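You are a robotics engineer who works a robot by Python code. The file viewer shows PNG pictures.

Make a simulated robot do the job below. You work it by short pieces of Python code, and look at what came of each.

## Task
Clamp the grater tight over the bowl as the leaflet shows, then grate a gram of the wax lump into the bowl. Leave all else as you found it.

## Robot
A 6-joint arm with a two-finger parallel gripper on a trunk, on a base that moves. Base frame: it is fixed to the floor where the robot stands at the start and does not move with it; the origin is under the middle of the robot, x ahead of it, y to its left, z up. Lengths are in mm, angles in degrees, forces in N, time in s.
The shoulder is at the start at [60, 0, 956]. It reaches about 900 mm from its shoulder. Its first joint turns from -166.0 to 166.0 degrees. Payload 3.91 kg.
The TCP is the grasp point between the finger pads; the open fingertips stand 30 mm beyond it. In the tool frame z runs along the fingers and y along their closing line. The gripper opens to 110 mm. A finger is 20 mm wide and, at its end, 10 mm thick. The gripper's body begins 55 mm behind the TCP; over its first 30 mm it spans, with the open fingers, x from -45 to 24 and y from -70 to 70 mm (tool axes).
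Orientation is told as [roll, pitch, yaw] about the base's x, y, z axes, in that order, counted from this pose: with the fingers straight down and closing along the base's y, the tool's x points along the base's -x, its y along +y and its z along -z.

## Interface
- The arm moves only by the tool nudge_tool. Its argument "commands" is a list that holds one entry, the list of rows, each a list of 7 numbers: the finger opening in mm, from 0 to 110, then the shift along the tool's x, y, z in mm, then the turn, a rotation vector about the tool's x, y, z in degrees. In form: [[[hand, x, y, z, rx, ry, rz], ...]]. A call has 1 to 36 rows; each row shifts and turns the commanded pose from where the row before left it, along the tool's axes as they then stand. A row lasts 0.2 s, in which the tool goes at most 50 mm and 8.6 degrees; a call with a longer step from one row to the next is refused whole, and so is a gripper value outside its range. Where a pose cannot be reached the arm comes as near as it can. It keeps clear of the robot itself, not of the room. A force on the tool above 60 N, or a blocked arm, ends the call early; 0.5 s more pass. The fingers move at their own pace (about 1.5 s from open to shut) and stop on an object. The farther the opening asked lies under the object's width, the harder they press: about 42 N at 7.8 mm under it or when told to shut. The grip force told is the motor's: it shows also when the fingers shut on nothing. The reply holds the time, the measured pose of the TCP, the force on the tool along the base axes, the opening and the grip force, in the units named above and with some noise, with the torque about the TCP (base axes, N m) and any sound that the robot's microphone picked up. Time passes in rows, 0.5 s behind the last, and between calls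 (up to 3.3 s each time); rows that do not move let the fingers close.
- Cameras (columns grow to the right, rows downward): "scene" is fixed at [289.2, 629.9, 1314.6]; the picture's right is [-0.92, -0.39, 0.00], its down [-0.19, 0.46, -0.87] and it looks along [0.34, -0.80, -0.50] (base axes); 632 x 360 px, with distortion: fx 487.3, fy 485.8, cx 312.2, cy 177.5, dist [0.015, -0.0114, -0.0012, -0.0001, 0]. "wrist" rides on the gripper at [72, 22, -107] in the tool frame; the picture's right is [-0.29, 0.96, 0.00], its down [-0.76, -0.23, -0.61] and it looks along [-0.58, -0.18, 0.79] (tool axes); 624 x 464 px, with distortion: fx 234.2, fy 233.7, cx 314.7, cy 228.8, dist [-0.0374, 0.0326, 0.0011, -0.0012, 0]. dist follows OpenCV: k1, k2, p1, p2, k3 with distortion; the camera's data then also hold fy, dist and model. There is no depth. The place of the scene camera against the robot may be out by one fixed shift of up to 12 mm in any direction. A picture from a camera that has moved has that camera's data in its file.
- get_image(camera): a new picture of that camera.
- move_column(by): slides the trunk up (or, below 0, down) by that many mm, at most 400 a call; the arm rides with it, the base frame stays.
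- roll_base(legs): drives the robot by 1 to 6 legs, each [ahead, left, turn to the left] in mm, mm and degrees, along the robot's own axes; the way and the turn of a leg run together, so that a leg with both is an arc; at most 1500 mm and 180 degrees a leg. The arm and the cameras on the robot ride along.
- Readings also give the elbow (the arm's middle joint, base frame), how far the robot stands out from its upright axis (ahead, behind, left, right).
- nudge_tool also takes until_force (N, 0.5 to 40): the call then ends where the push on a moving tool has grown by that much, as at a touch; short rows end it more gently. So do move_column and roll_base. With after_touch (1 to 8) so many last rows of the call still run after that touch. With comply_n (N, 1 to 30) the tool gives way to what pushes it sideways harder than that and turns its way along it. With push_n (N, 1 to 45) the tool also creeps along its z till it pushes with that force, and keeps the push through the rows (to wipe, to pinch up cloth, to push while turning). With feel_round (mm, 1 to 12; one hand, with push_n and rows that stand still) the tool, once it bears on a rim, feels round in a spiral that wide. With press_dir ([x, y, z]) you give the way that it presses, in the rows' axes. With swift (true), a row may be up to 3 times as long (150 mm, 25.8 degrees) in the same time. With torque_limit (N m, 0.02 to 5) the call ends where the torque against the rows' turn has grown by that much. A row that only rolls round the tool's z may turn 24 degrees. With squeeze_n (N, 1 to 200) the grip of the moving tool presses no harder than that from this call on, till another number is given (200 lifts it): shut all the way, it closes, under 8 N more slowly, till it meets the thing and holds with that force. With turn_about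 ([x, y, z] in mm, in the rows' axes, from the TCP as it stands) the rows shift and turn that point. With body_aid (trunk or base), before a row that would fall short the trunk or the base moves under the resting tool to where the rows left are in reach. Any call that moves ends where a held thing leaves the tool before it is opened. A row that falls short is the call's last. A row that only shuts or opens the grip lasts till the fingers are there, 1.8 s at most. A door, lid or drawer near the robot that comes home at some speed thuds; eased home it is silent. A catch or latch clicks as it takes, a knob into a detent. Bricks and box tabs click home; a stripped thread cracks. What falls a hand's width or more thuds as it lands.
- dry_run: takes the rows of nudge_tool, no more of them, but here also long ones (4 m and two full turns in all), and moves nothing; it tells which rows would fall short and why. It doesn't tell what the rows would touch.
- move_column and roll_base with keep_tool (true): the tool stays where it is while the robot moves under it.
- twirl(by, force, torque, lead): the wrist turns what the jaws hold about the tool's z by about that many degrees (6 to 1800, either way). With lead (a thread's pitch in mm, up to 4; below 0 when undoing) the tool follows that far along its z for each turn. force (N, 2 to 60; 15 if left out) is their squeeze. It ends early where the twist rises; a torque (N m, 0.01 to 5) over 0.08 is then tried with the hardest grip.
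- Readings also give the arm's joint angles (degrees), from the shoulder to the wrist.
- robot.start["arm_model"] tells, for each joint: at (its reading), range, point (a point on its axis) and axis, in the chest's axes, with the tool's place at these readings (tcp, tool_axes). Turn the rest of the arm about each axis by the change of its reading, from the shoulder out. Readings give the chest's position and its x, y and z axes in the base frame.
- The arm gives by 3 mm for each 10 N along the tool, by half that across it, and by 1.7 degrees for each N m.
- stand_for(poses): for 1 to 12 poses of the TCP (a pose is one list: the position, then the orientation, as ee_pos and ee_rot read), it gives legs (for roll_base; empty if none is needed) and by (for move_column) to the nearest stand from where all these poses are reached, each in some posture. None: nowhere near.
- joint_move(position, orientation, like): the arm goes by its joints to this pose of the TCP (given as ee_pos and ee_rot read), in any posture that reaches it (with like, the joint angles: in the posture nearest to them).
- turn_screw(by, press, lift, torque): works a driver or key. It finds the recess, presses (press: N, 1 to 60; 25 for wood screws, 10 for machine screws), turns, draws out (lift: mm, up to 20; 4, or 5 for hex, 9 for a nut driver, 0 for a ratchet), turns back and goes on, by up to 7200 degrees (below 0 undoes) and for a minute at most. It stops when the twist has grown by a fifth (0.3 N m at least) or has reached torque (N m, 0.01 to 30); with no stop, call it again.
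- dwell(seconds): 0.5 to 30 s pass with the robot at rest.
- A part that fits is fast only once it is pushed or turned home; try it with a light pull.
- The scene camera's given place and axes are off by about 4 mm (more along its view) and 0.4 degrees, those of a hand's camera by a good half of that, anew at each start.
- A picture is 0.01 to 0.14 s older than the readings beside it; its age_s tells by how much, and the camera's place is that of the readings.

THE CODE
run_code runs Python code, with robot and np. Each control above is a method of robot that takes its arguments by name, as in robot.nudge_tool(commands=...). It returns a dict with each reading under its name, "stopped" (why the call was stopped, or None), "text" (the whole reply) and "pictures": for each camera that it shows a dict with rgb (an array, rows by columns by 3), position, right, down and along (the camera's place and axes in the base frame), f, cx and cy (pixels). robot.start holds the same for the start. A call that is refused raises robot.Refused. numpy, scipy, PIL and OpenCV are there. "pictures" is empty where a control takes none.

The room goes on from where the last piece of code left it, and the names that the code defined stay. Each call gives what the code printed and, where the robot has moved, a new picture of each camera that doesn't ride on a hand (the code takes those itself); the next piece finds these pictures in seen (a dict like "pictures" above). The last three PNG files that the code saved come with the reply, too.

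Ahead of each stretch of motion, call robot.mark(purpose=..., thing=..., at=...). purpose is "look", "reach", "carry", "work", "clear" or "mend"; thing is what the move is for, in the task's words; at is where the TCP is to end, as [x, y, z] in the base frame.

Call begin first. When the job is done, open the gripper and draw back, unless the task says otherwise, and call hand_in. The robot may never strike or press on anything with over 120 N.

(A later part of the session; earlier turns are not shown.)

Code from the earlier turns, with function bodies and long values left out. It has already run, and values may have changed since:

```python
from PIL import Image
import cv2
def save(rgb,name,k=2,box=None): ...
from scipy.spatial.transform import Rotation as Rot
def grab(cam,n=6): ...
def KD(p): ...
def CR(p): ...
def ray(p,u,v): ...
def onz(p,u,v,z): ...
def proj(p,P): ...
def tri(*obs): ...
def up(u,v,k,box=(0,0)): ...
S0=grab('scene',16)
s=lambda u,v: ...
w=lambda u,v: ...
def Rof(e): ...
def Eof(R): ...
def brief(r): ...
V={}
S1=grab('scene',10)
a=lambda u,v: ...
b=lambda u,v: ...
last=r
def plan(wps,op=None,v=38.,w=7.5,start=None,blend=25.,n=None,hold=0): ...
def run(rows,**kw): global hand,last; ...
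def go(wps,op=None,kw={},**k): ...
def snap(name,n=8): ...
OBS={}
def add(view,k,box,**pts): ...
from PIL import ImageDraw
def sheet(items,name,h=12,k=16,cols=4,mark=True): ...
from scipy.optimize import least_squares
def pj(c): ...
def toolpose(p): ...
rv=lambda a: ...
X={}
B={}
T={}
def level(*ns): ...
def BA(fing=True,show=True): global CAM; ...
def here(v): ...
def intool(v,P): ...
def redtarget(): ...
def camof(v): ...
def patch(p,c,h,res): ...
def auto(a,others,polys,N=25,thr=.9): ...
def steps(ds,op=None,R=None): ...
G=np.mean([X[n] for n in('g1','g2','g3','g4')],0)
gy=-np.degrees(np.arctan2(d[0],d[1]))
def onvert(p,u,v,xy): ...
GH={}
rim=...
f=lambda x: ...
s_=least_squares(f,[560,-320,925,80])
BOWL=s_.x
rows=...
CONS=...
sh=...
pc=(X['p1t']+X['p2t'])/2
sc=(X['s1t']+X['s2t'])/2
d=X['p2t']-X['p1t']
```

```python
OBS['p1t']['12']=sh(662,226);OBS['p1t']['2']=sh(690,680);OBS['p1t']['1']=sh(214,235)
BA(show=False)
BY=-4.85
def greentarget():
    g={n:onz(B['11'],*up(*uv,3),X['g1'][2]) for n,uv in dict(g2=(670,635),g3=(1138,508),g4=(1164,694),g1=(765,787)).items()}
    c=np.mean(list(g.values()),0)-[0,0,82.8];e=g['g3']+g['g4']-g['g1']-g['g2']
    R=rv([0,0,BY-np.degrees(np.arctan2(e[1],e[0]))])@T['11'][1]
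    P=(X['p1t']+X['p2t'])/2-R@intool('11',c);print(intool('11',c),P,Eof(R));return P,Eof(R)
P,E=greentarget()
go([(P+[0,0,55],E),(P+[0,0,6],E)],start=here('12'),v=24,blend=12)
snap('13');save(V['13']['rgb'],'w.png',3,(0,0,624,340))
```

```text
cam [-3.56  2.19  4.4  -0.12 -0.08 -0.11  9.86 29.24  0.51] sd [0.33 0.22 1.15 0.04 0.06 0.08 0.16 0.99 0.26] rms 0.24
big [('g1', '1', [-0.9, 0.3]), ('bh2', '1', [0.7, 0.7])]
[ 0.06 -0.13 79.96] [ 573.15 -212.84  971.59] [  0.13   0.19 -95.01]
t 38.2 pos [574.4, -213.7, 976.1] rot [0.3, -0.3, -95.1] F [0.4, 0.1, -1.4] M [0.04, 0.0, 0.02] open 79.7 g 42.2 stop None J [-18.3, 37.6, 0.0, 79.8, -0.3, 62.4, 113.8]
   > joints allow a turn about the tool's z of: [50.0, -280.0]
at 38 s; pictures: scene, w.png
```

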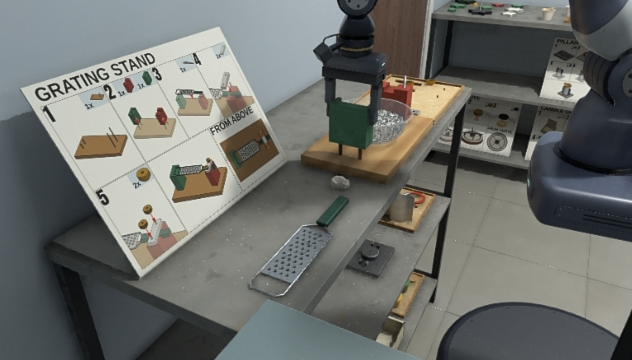

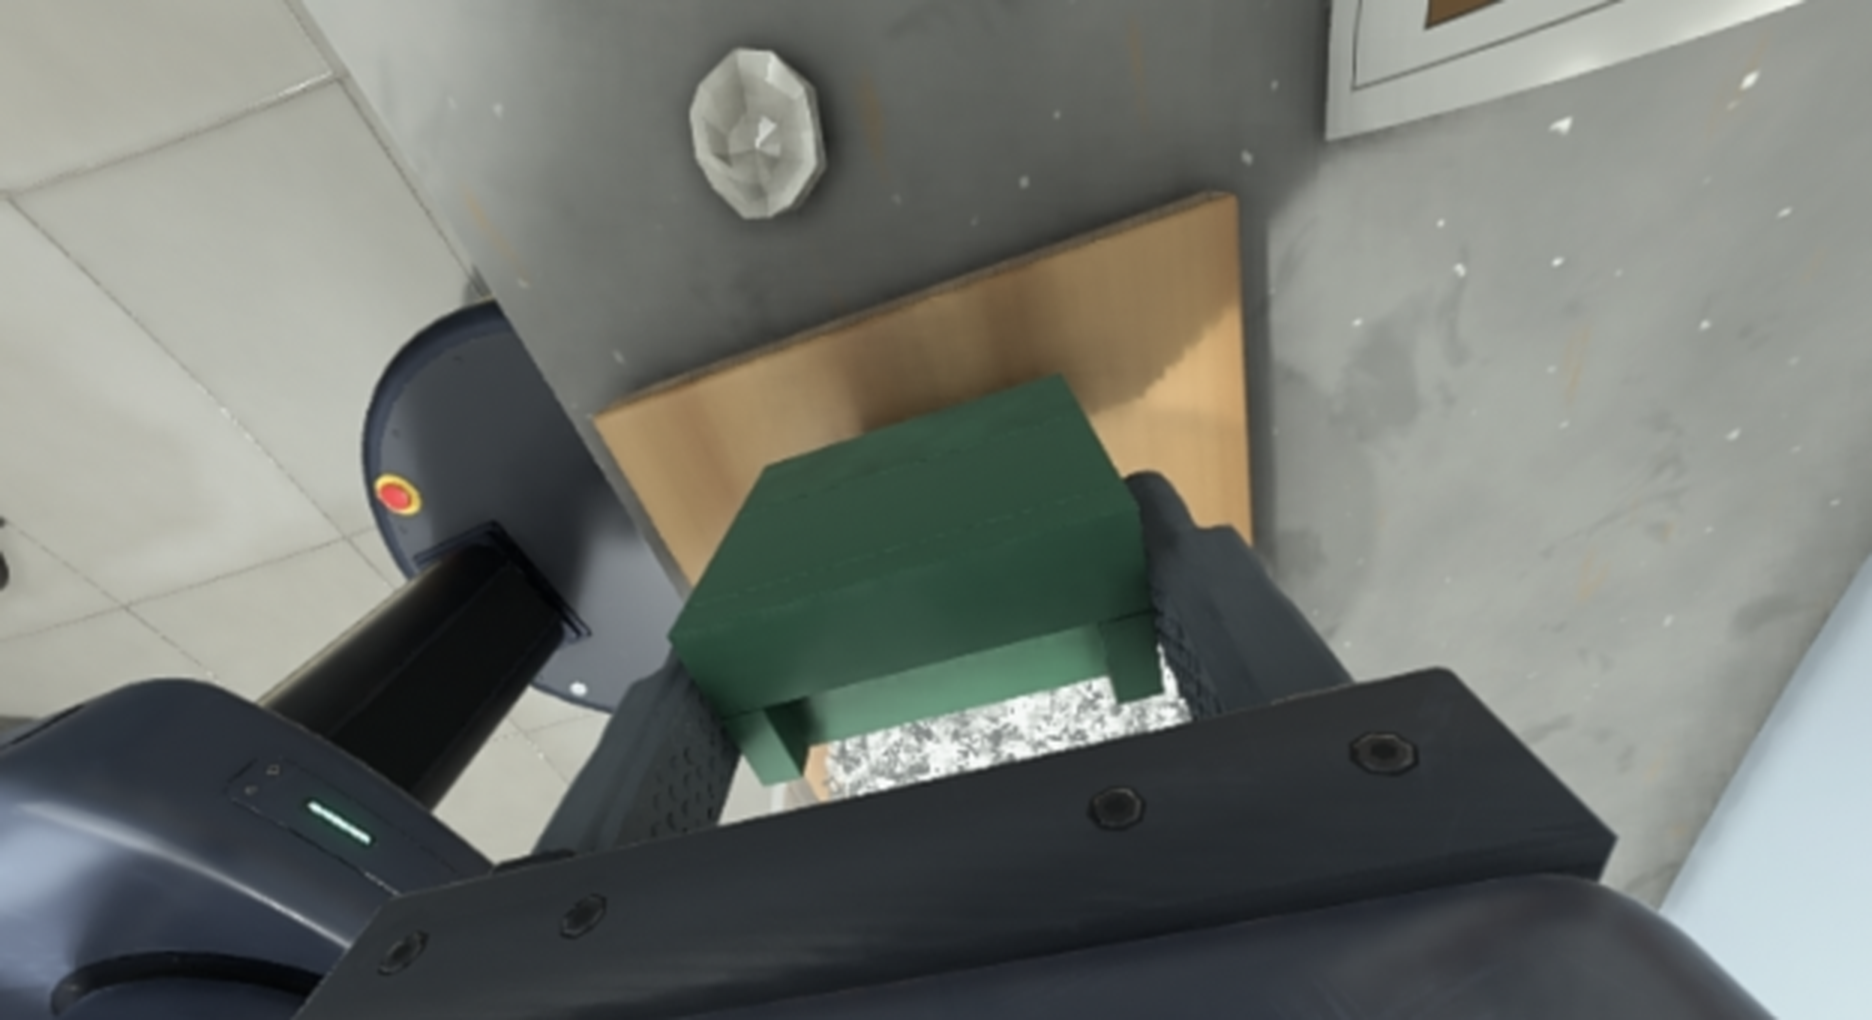

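```python
add('13',3,(0,0),bc1=(594,419),bc4=(1235,196))
auto('12',['13'],[([(1250,90),(1820,60),(1600,740),(1400,640),(1250,480)],840),([(860,20),(1230,10),(1230,60),(1150,65),(900,150)],840),([(520,60),(690,60),(700,230),(640,255)],840)],N=10,thr=.9)
BA(show=False);P,E=greentarget();print(here('13'))
d=P-T['13'][0];dr=Rot.from_matrix(Rof(E)@T['13'][1].T).as_rotvec(degrees=True);print(d,dr)
if np.linalg.norm(d[:2])<3:
    run(steps([[d[0],d[1],-.7,*dr],[0,0,-1]]+[[0,0,-1.5]]*5+[[0,0,-4]]*5+[[0,0,-1.5]]*7,R=T['13'][1]),until_force=6)
    snap('14');save(V['14']['rgb'],'w.png',3,(0,0,624,340));save(grab('scene')['rgb'],'s.png',8,(290,50,470,200))
```

```text
matches 14
cam [-3.61  2.22  4.49 -0.12 -0.08 -0.08  9.85 29.23  0.47] sd [0.32 0.22 1.15 0.04 0.06 0.07 0.17 0.99 0.26] rms 0.22
big [('g1', '1', [-0.9, 0.3]), ('bh2', '1', [0.7, 0.7])]
[ 0.04 -0.15 80.  ] [ 573.39 -212.99  971.62] [  0.14   0.19 -94.98]
(array([ 573.37, -213.1 ,  975.98]), array([  0.32,  -0.28, -95.11]))
[ 0.01  0.11 -4.36] [0.49 0.14 0.13]
t 42.5 pos [574.7, -213.0, 942.4] rot [0.1, 0.3, -94.6] F [-0.3, 0.2, -0.2] M [-0.04, -0.01, -0.02] open 79.7 g 42.0 stop stopped in row 19: the force on the tool changed by as much as was asked; the commanded pose now lies on the row's line, as far along as the tool got J [-18.1, 40.6, 0.0, 81.4, 0.2, 57.8, 112.8]
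   > joints allow a turn about the tool's z of: [60.0, -280.0]
   > stopped in row 19: the force on the tool changed by as much as was asked; the commanded pose now lies on the row's line, as far along as the tool got
at 42 s; pictures: scene, w.png, s.png
```

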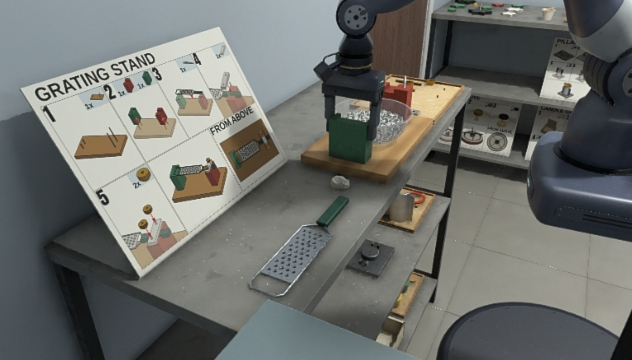

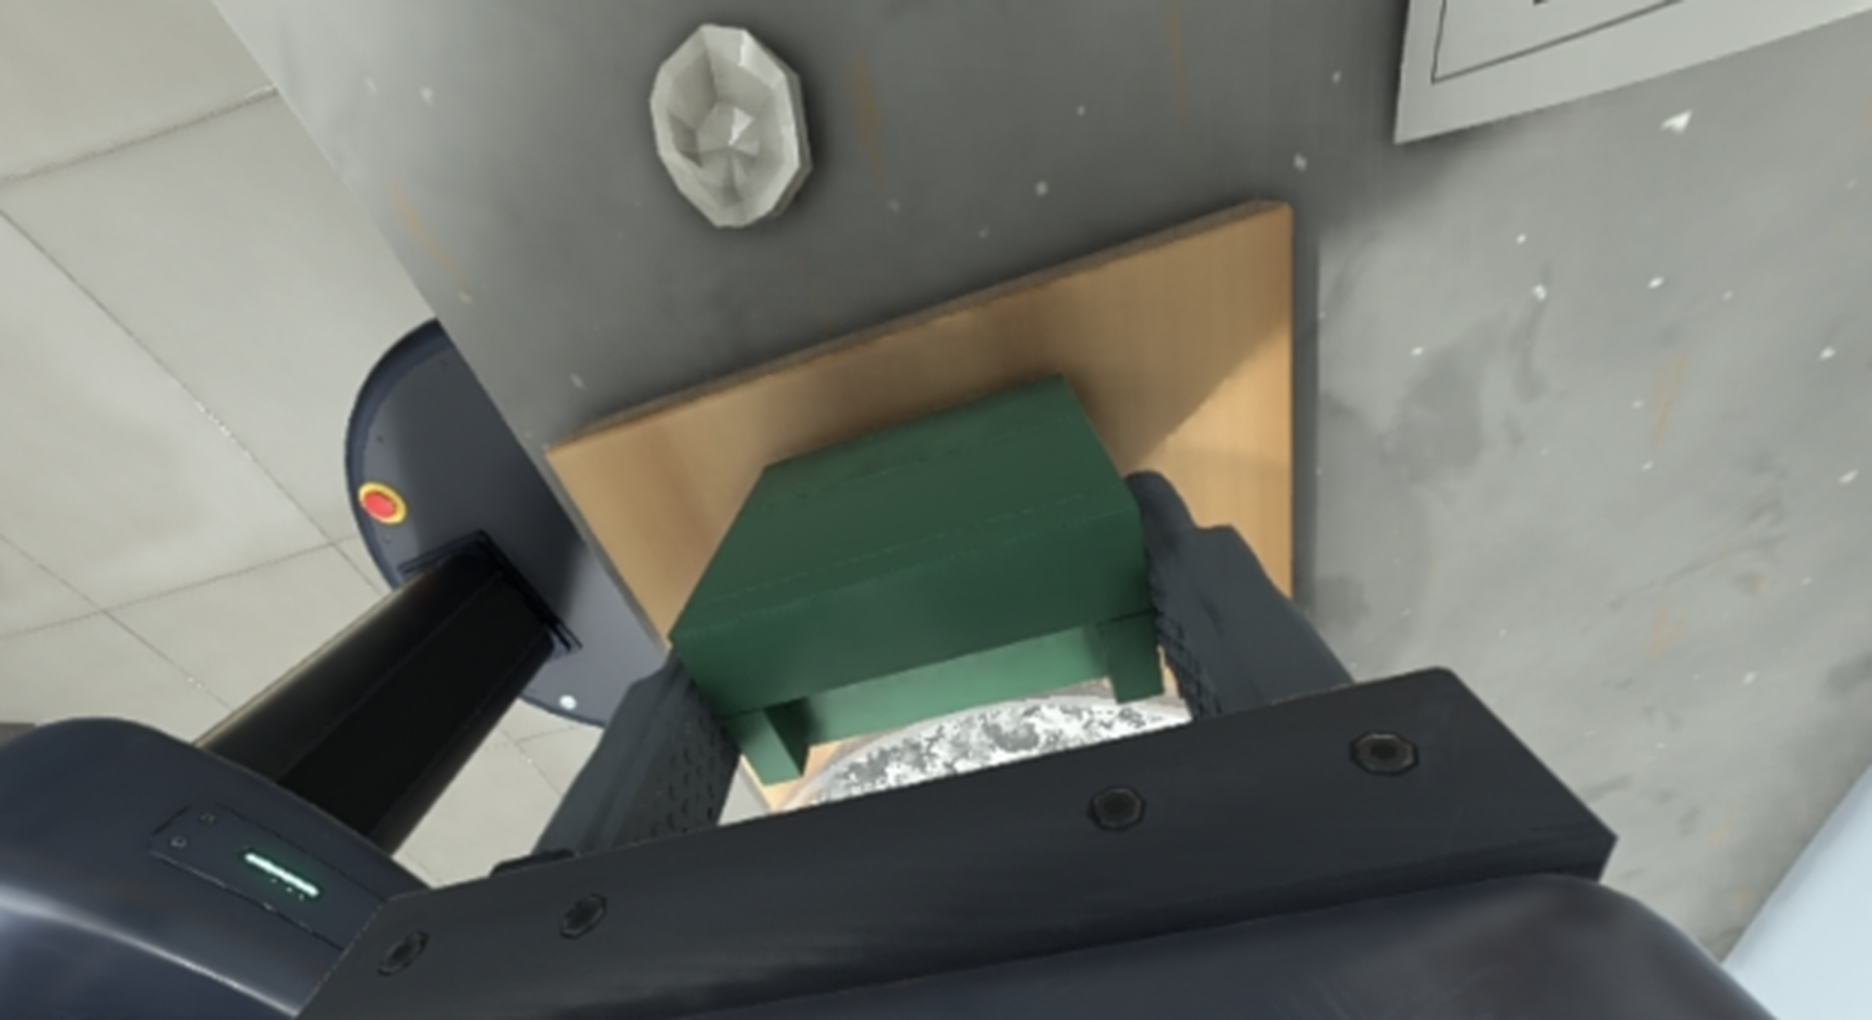

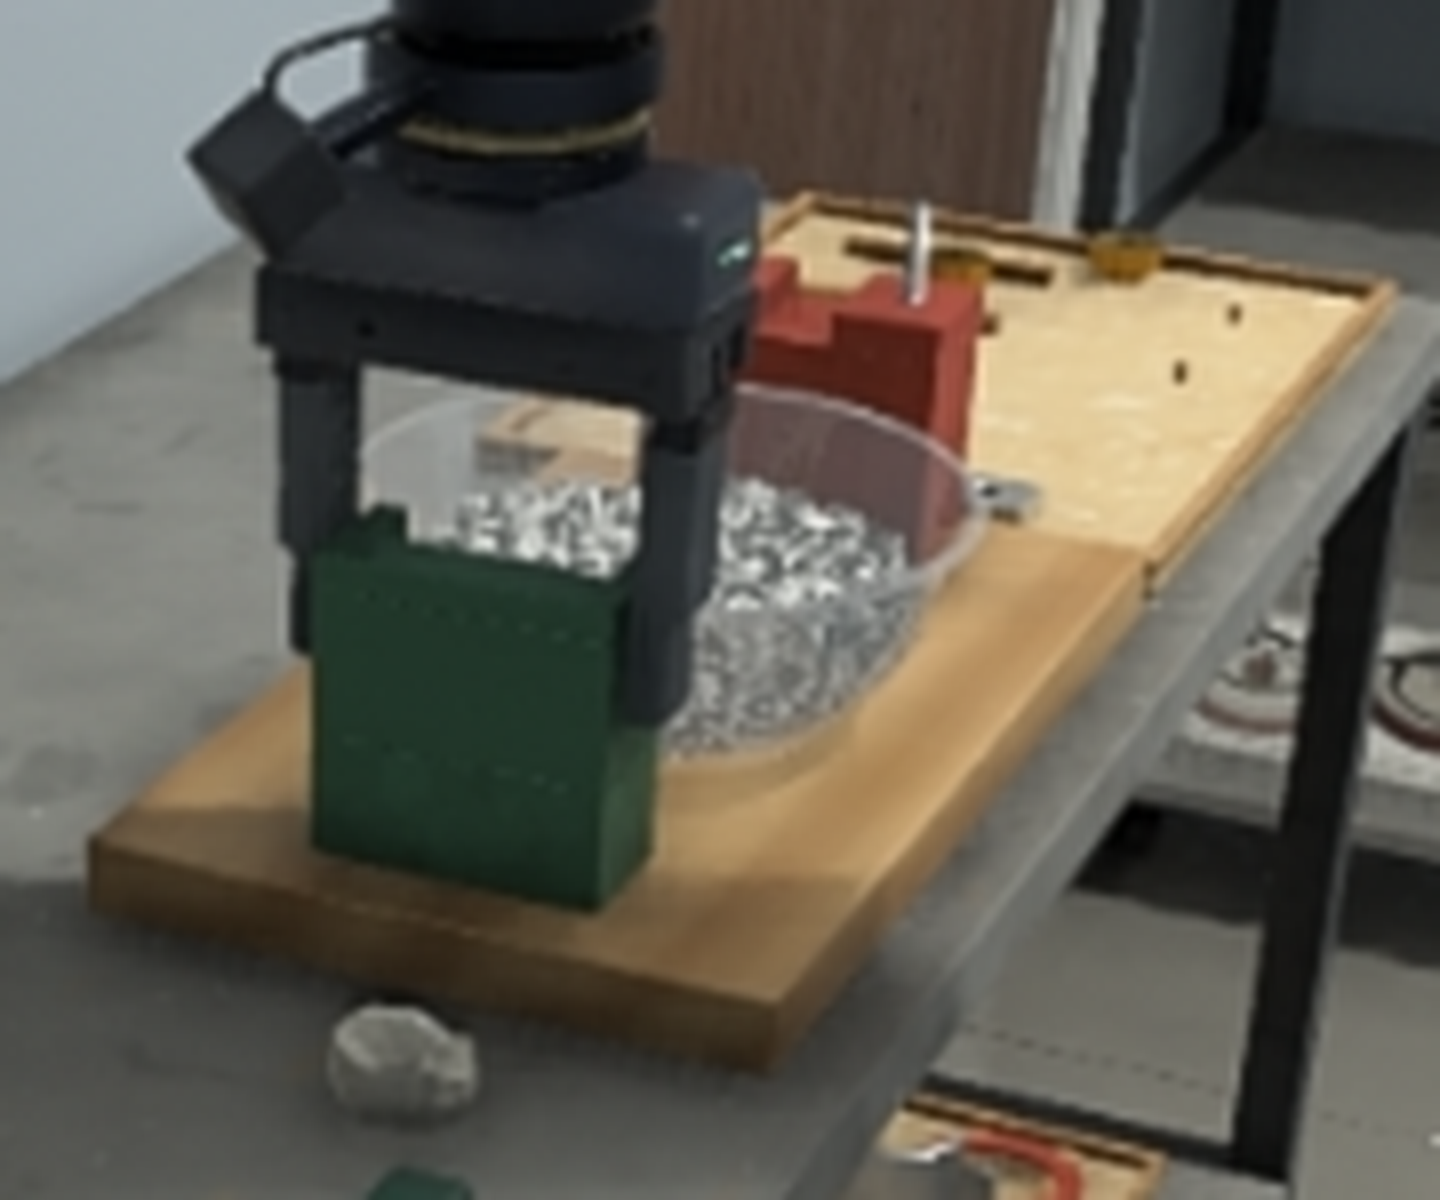

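```python
add('14',3,(0,0),bc1=(546,455),bc4=(1290,206))
auto('13',['14'],[([(1300,170),(1820,60),(1800,500),(1290,480)],840),([(900,20),(1300,10),(1300,170),(900,250)],840),([(430,60),(650,60),(680,350),(610,380)],840)],N=6,thr=.9)
BA(show=False)
sp=dict(bc1=(778,1005),bc4=(90,838),bc2=(1143,549),bc3=(560,450),p1b=(559,872),p2b=(402,835),p1t=(563,768),p2t=(404,733),s1t=(924,205),s2t=(730,177),rh1=(815,173),rh2=(860,128),g1=(1032,236),g2=(932,213),g4=(1143,176),g3=(1043,158),bh1=(990,490),tc2=(1398,284),tc3=(478,438))
uv=np.array([up(*v,8,(290,50)) for v in sp.values()]);PP=np.array([X[n] for n in sp])
def scam(x):
    R=rv(x[3:])@CR(S0);return dict(S0,position=S0['position']+x[:3],right=R[:,0],down=R[:,1],along=R[:,2])
s_=least_squares(lambda x:np.r_[(proj(scam(x),PP)-uv).ravel()/.3,x[:3]/10,x[3:]/.5],np.zeros(6));SC=scam(s_.x);print(s_.x,np.abs(s_.fun[:-6]).max()*.3,s_.fun[:-6].std()*.3)
print('table',np.median([X[n][2] for n in X if n.startswith(('_12','_6_0'))]))
def ortho(p,x0,x1,y0,y1,z,k=5,name=None,grid=10):
    xs=np.arange(x0,x1,1/k);ys=np.arange(y0,y1,1/k);G=np.stack(np.broadcast_arrays(xs[:,None],ys[None,:],z),-1).astype(float)
    uv=proj(p,G.reshape(-1,3)).reshape(*G.shape[:2],2).astype(np.float32)
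    im=Image.fromarray(np.clip(cv2.remap(p['rgb'].astype(np.float32),uv[...,0],uv[...,1],cv2.INTER_CUBIC),0,255).astype(np.uint8));d=ImageDraw.Draw(im)
    for x in range(int(np.ceil(x0/grid))*grid,int(x1),grid):
        d.text((0,(x-x0)*k-5),str(x),fill=(255,255,0))
        for y in range(int(np.ceil(y0/grid))*grid,int(y1),grid): d.ellipse([(y-y0)*k-1,(x-x0)*k-1,(y-y0)*k+1,(x-x0)*k+1],fill=(255,0,255))
    for y in range(int(np.ceil(y0/grid))*grid,int(y1),grid): d.text(((y-y0)*k-8,0),str(y),fill=(255,255,0))
    if name: im.save(name)
    return im
def stack(ims,name):
    o=Image.new('RGB',(max(i.width for i in ims),sum(i.height for i in ims)));y=0
    for i in ims:o.paste(i,(0,y));y+=i.height
    o.save(name)
stack([ortho(dict(SC,rgb=S1['rgb']),495,595,-110,210,846),ortho(B['0'],495,595,-110,210,846),ortho(B['1'],495,595,-110,210,846)],'a.png')
save(S1['rgb'],'s.png',10,(235,170,365,305))
```

```text
matches 9
cam [-3.63  2.23  4.51 -0.12 -0.08 -0.06  9.84 29.22  0.46] sd [0.32 0.22 1.14 0.04 0.06 0.07 0.17 0.99 0.26] rms 0.21
big [('g1', '1', [-0.9, 0.3]), ('bh2', '1', [0.7, 0.7])]
[ 6.47  4.35 -4.47 -0.42 -0.25  0.31] 1.481393246606899 0.39824532092535314
table 839.5827719926913
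at 42 s; pictures: a.png, s.png
```

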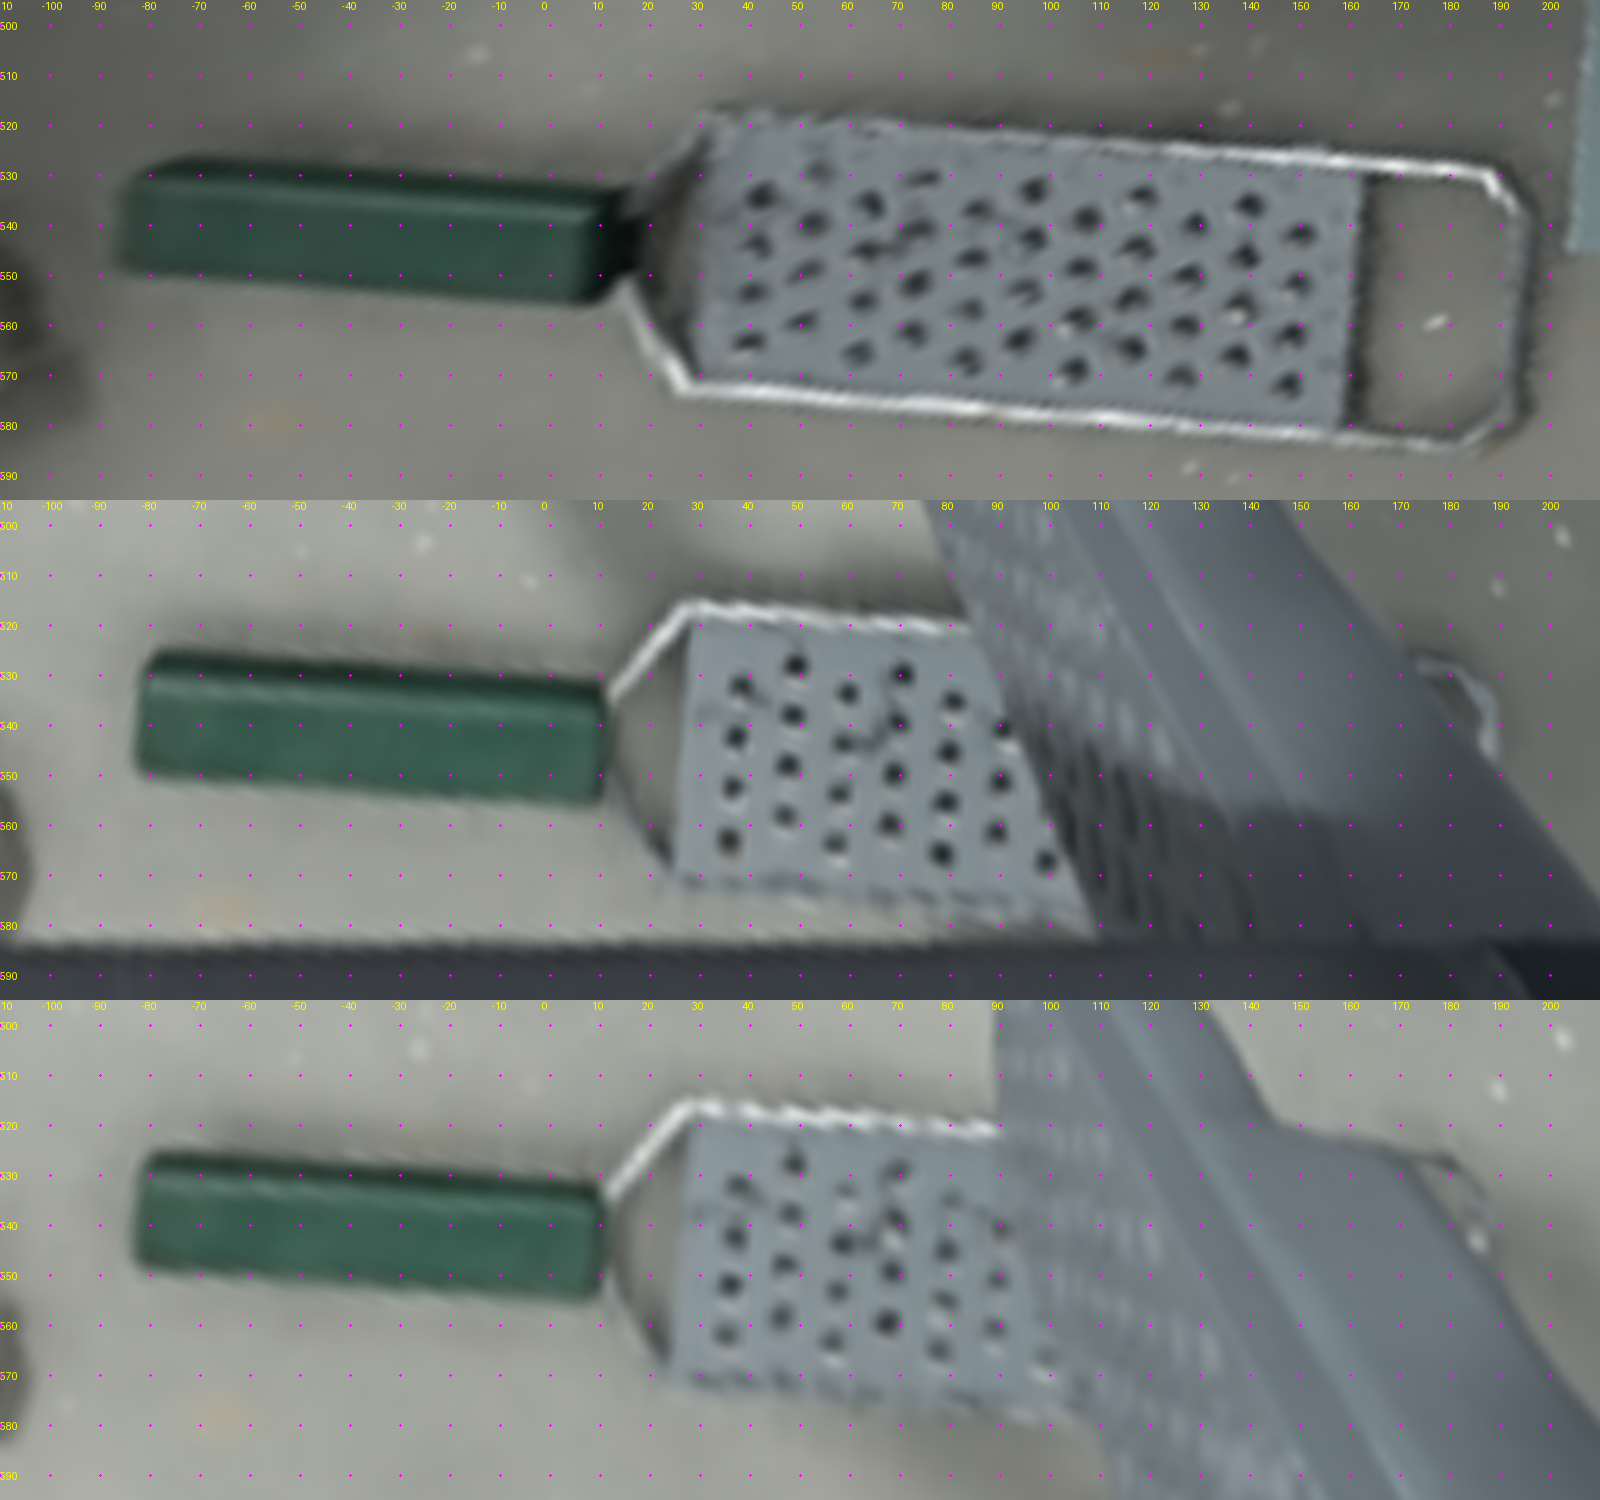

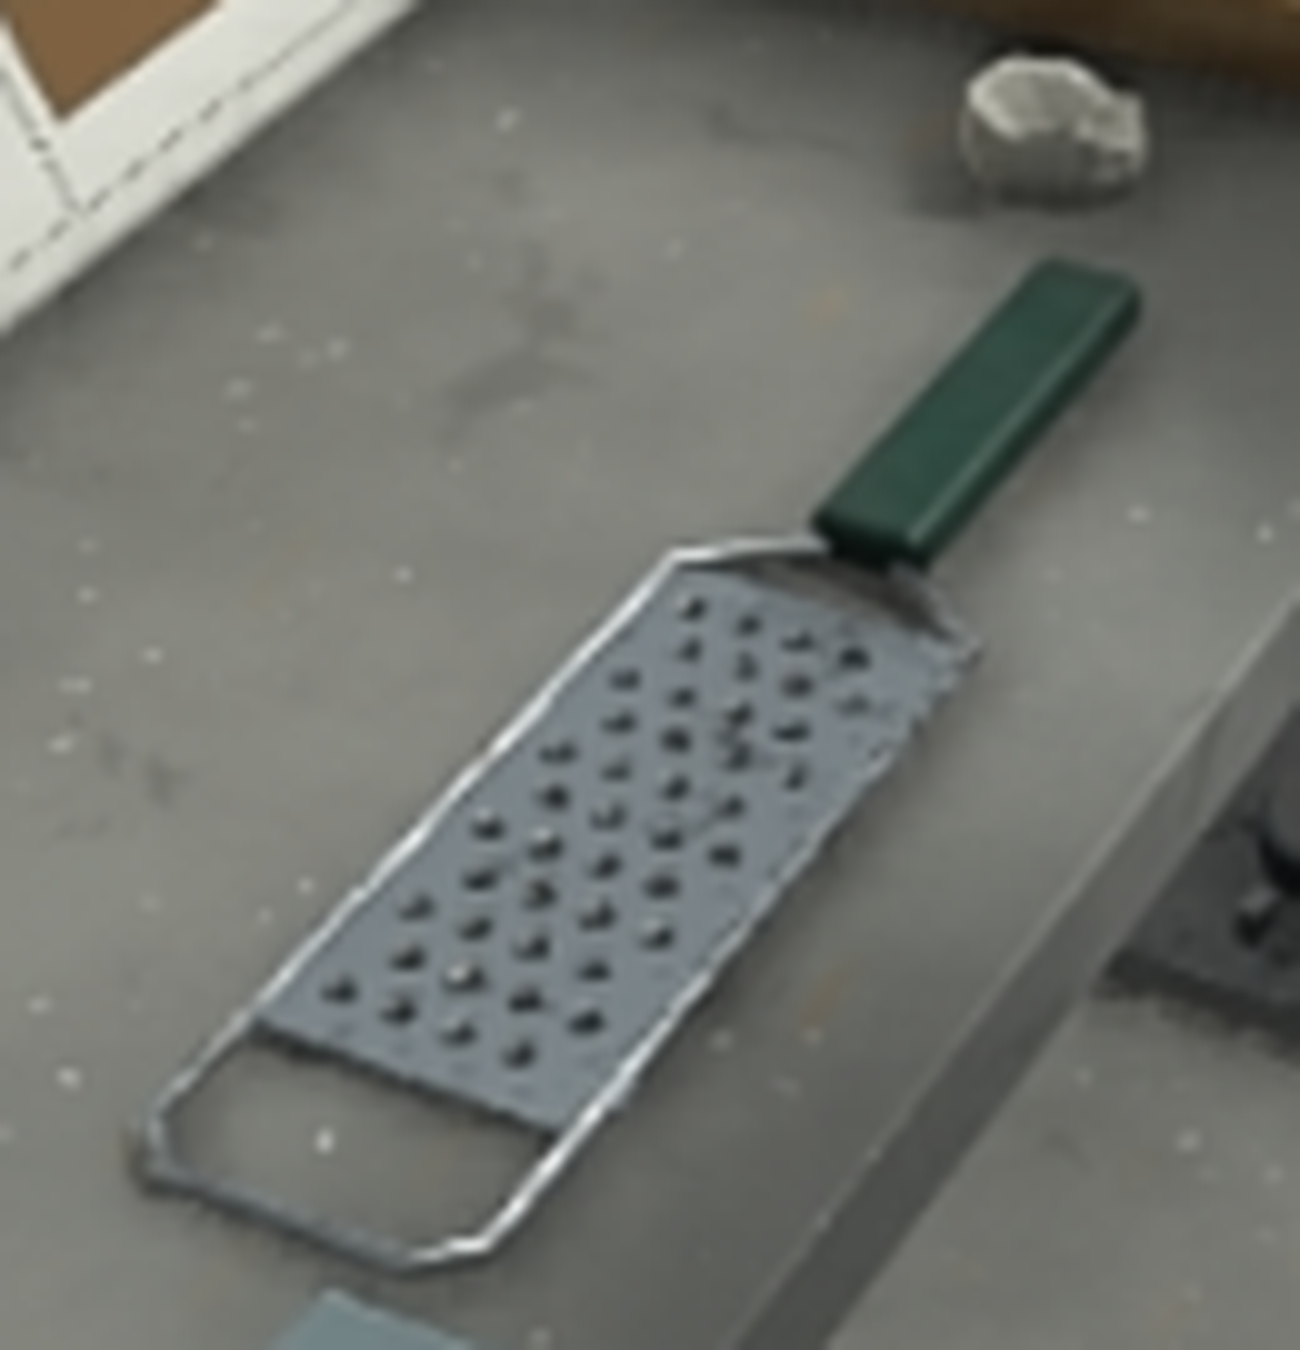

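```python
print('cabinet corner',tri((SC,*up(804,898,3)),(B['1'],*up(1168,281,2))))
def zs(rows,start=None):
    P=np.array(last['ee_pos'] if start is None else start[0],float);R=Rof(last['ee_rot'] if start is None else start[1]);o=[]
    for r in rows: P=P+R@np.array(r[1:4]);R=R@rv(r[4:]);o.append(P)
    return np.array(o)
rows=plan([([574,-213,1000],None),([545,-50,985],[0,0,-94.2]),([541.5,0,950],None)],op=94,blend=18)
for r,p in zip(rows,zs(rows)):
    if p[1]>-190:r[0]=50.
d=robot.dry_run(commands=[rows])['text'];print(d,len(rows))
if 'every row' in d:
    robot.mark(purpose='clear',thing='green post of the grating stand',at=[574,-213,1000])
    run([[94,0,0,0,0,0,0]])
    robot.mark(purpose='reach',thing='grater',at=[541.5,-2,871])
    run(rows);snap('15');save(V['15']['rgb'],'w.png',3,(0,0,624,340))
```

```text
cabinet corner (array([491.1, 292.6, 940.2]), [2.4, 2.4])
every row is in reach 10
t 43.0 pos [574.5, -212.5, 942.7] rot [0.0, 0.2, -94.6] F [-0.8, 0.4, -0.1] M [0.0, 0.0, 0.03] open 93.7 g 0.1 stop None J [-18.2, 40.6, 0.0, 81.3, 0.2, 57.9, 112.9]
   > mean force: [-0.05, -0.25, -0.21]
   > joints allow a turn about the tool's z of: [60.0, -280.0]
t 45.5 pos [540.3, -0.5, 952.5] rot [-0.2, 0.3, -94.2] F [-0.4, -0.1, -0.1] M [0.01, 0.0, -0.01] open 50.3 g 0.0 stop None J [-40.2, 50.3, 0.0, 61.6, 0.3, 68.0, 134.5]
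   > joints allow a turn about the tool's z of: [30.0, -300.0]
at 45 s; pictures: scene, w.png
```

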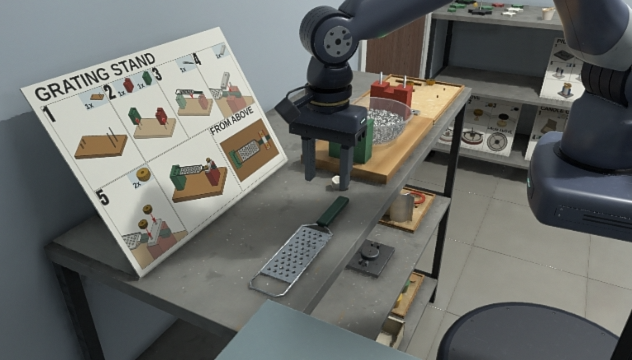

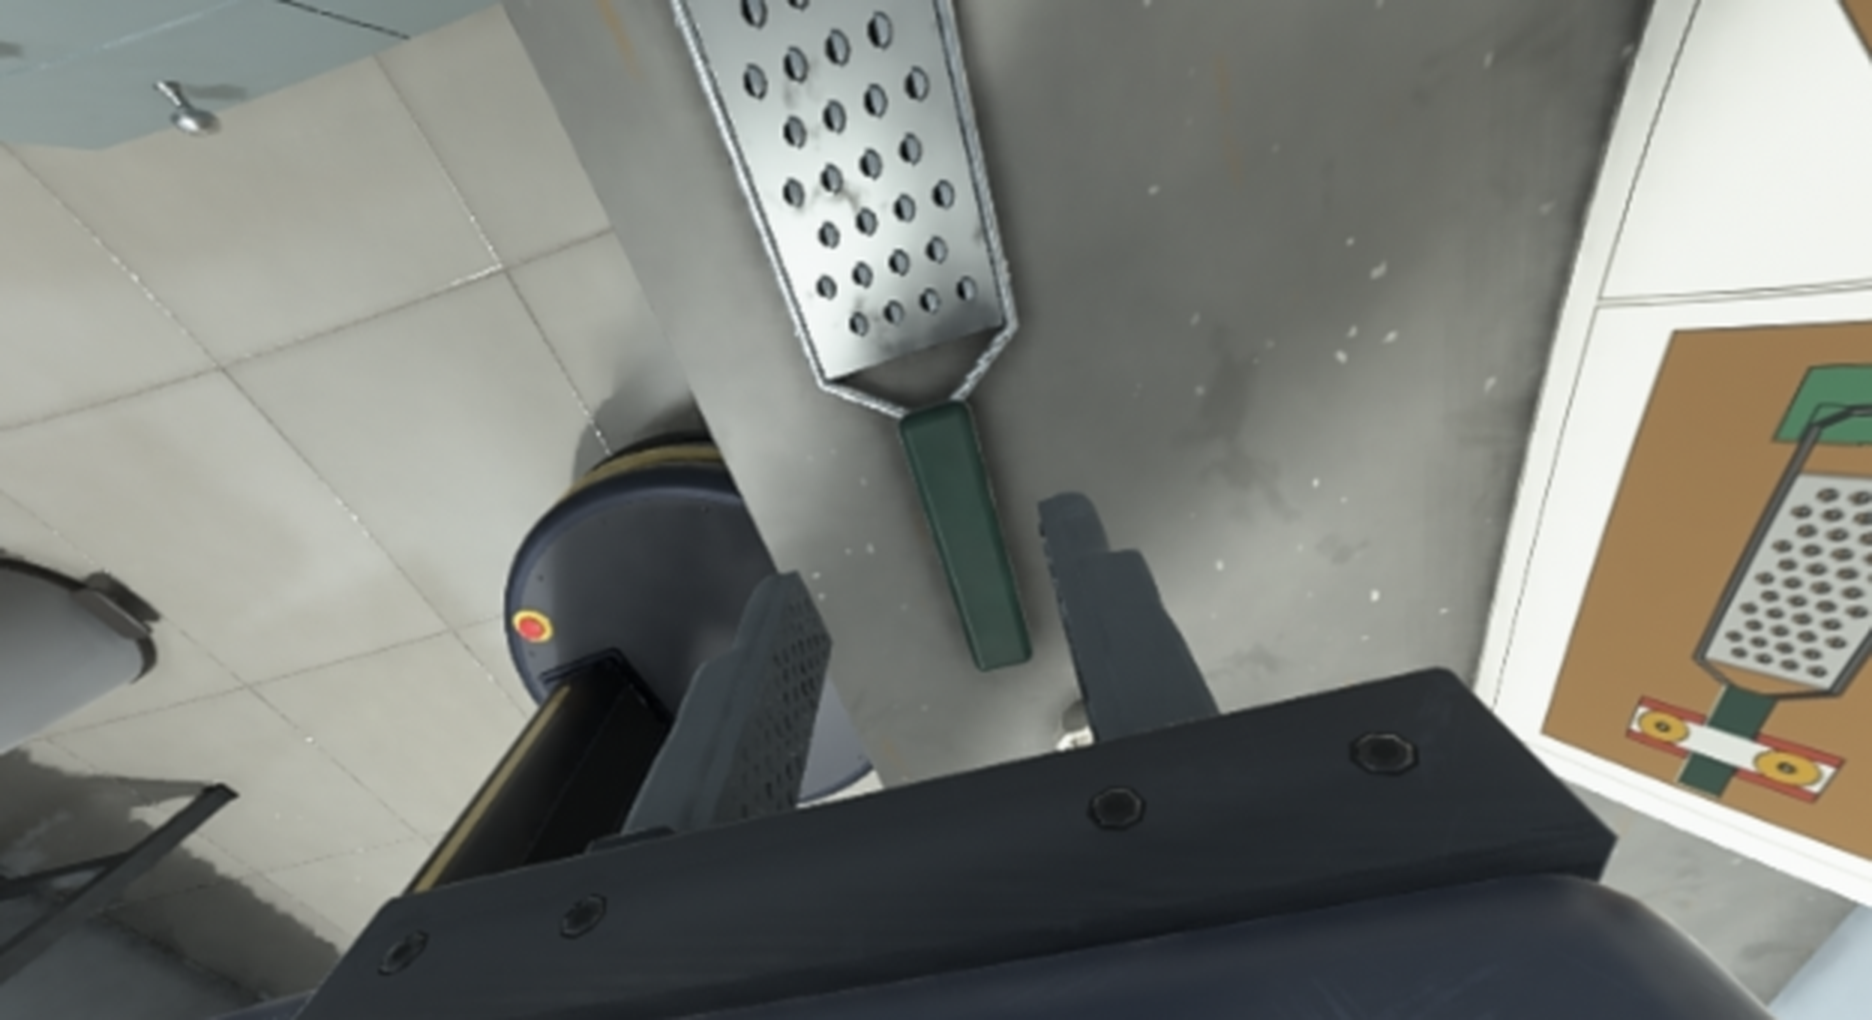

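```python
save(V['15']['rgb'],'a.png',12,(220,0,350,145))
c=camof('15')
stack([ortho(c,500,590,-100,110,845.5,k=8),ortho(B['2'],500,590,-100,110,845.5,k=8)],'b.png')
```

```text
at 45 s; pictures: a.png, b.png
```

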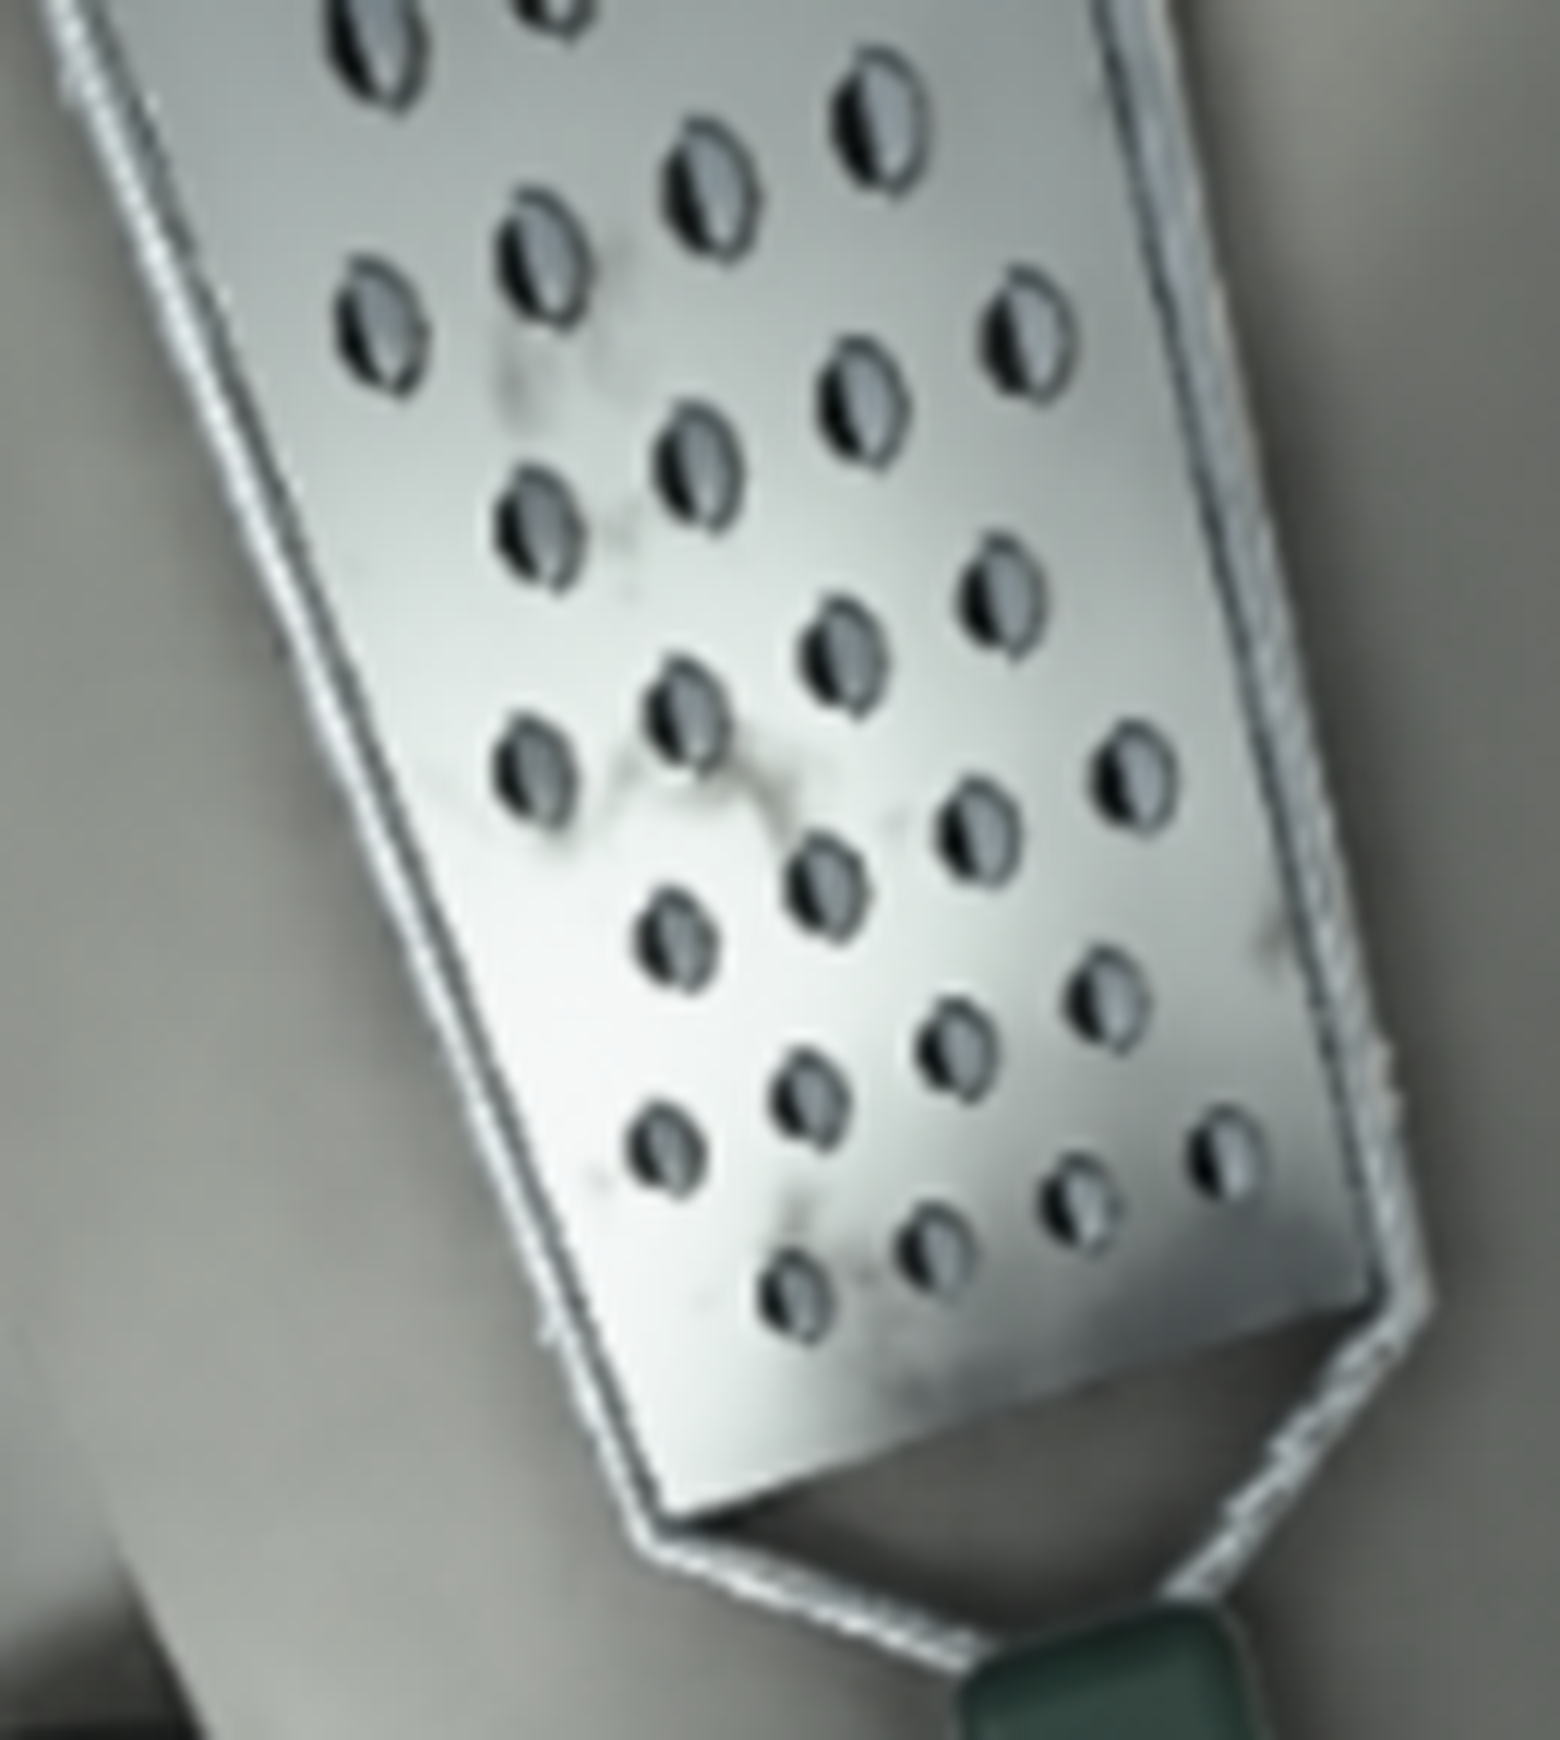

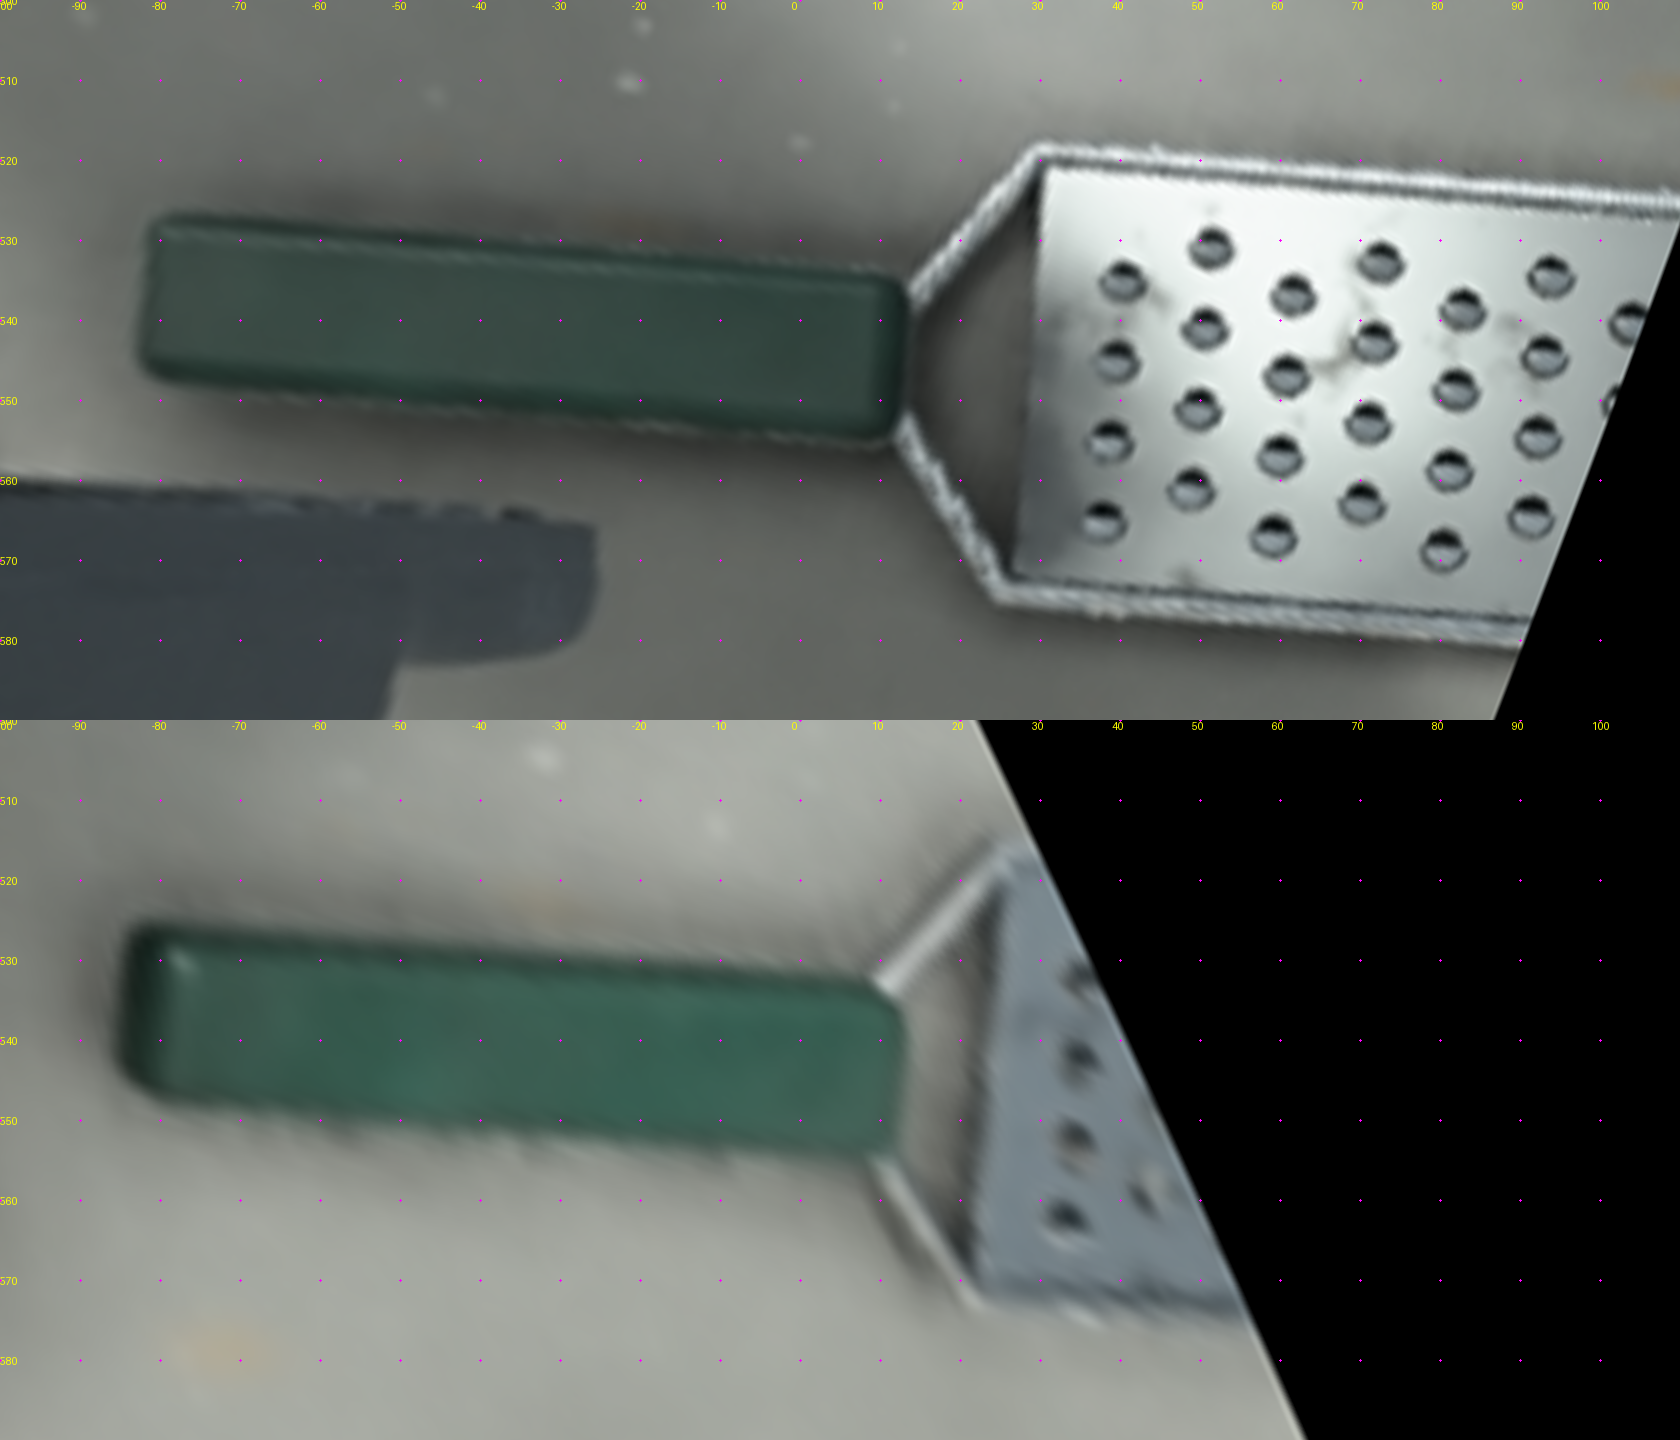

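```python
def tp(v):
    P,R=T[v] if v in T else toolpose(V[v]);return P,Eof(R)
print(tp('15'))
robot.mark(purpose='reach',thing='grater',at=[544.4,0,872])
go([([544.4,0,872],[0,0,-94.5])],start=tp('15'),v=22,op=38)
run([[8,0,0,0,0,0,0]]*2)
snap('16');save(V['16']['rgb'],'w.png',3,(0,0,624,340));print(tp('16'))
```

```text
(array([541.02,  -0.68, 951.88]), array([ -0.15,   0.26, -94.21]))
t 47.0 pos [544.6, -1.0, 875.7] rot [-0.1, -0.2, -94.6] F [-2.4, -1.8, 17.7] M [0.09, 0.45, 0.06] open 38.5 g 0.9 stop None J [-40.1, 57.5, 0.0, 62.8, 0.0, 59.8, 135.0]
   > joints allow a turn about the tool's z of: [30.0, -300.0]
t 48.0 pos [544.7, 0.2, 875.0] rot [-0.6, 0.2, -94.5] F [-4.4, -0.3, 15.9] M [0.1, 0.25, 0.04] open 9.2 g 2.1 stop None J [-39.9, 57.7, 0.0, 62.5, 0.7, 60.1, 134.4]
   > mean force: [-3.67, -0.41, 16.26]
   > joints allow a turn about the tool's z of: [30.0, -300.0]
(array([544.98,   0.67, 874.98]), array([ -0.55,   0.19, -94.49]))
at 48 s; pictures: scene, w.png
```

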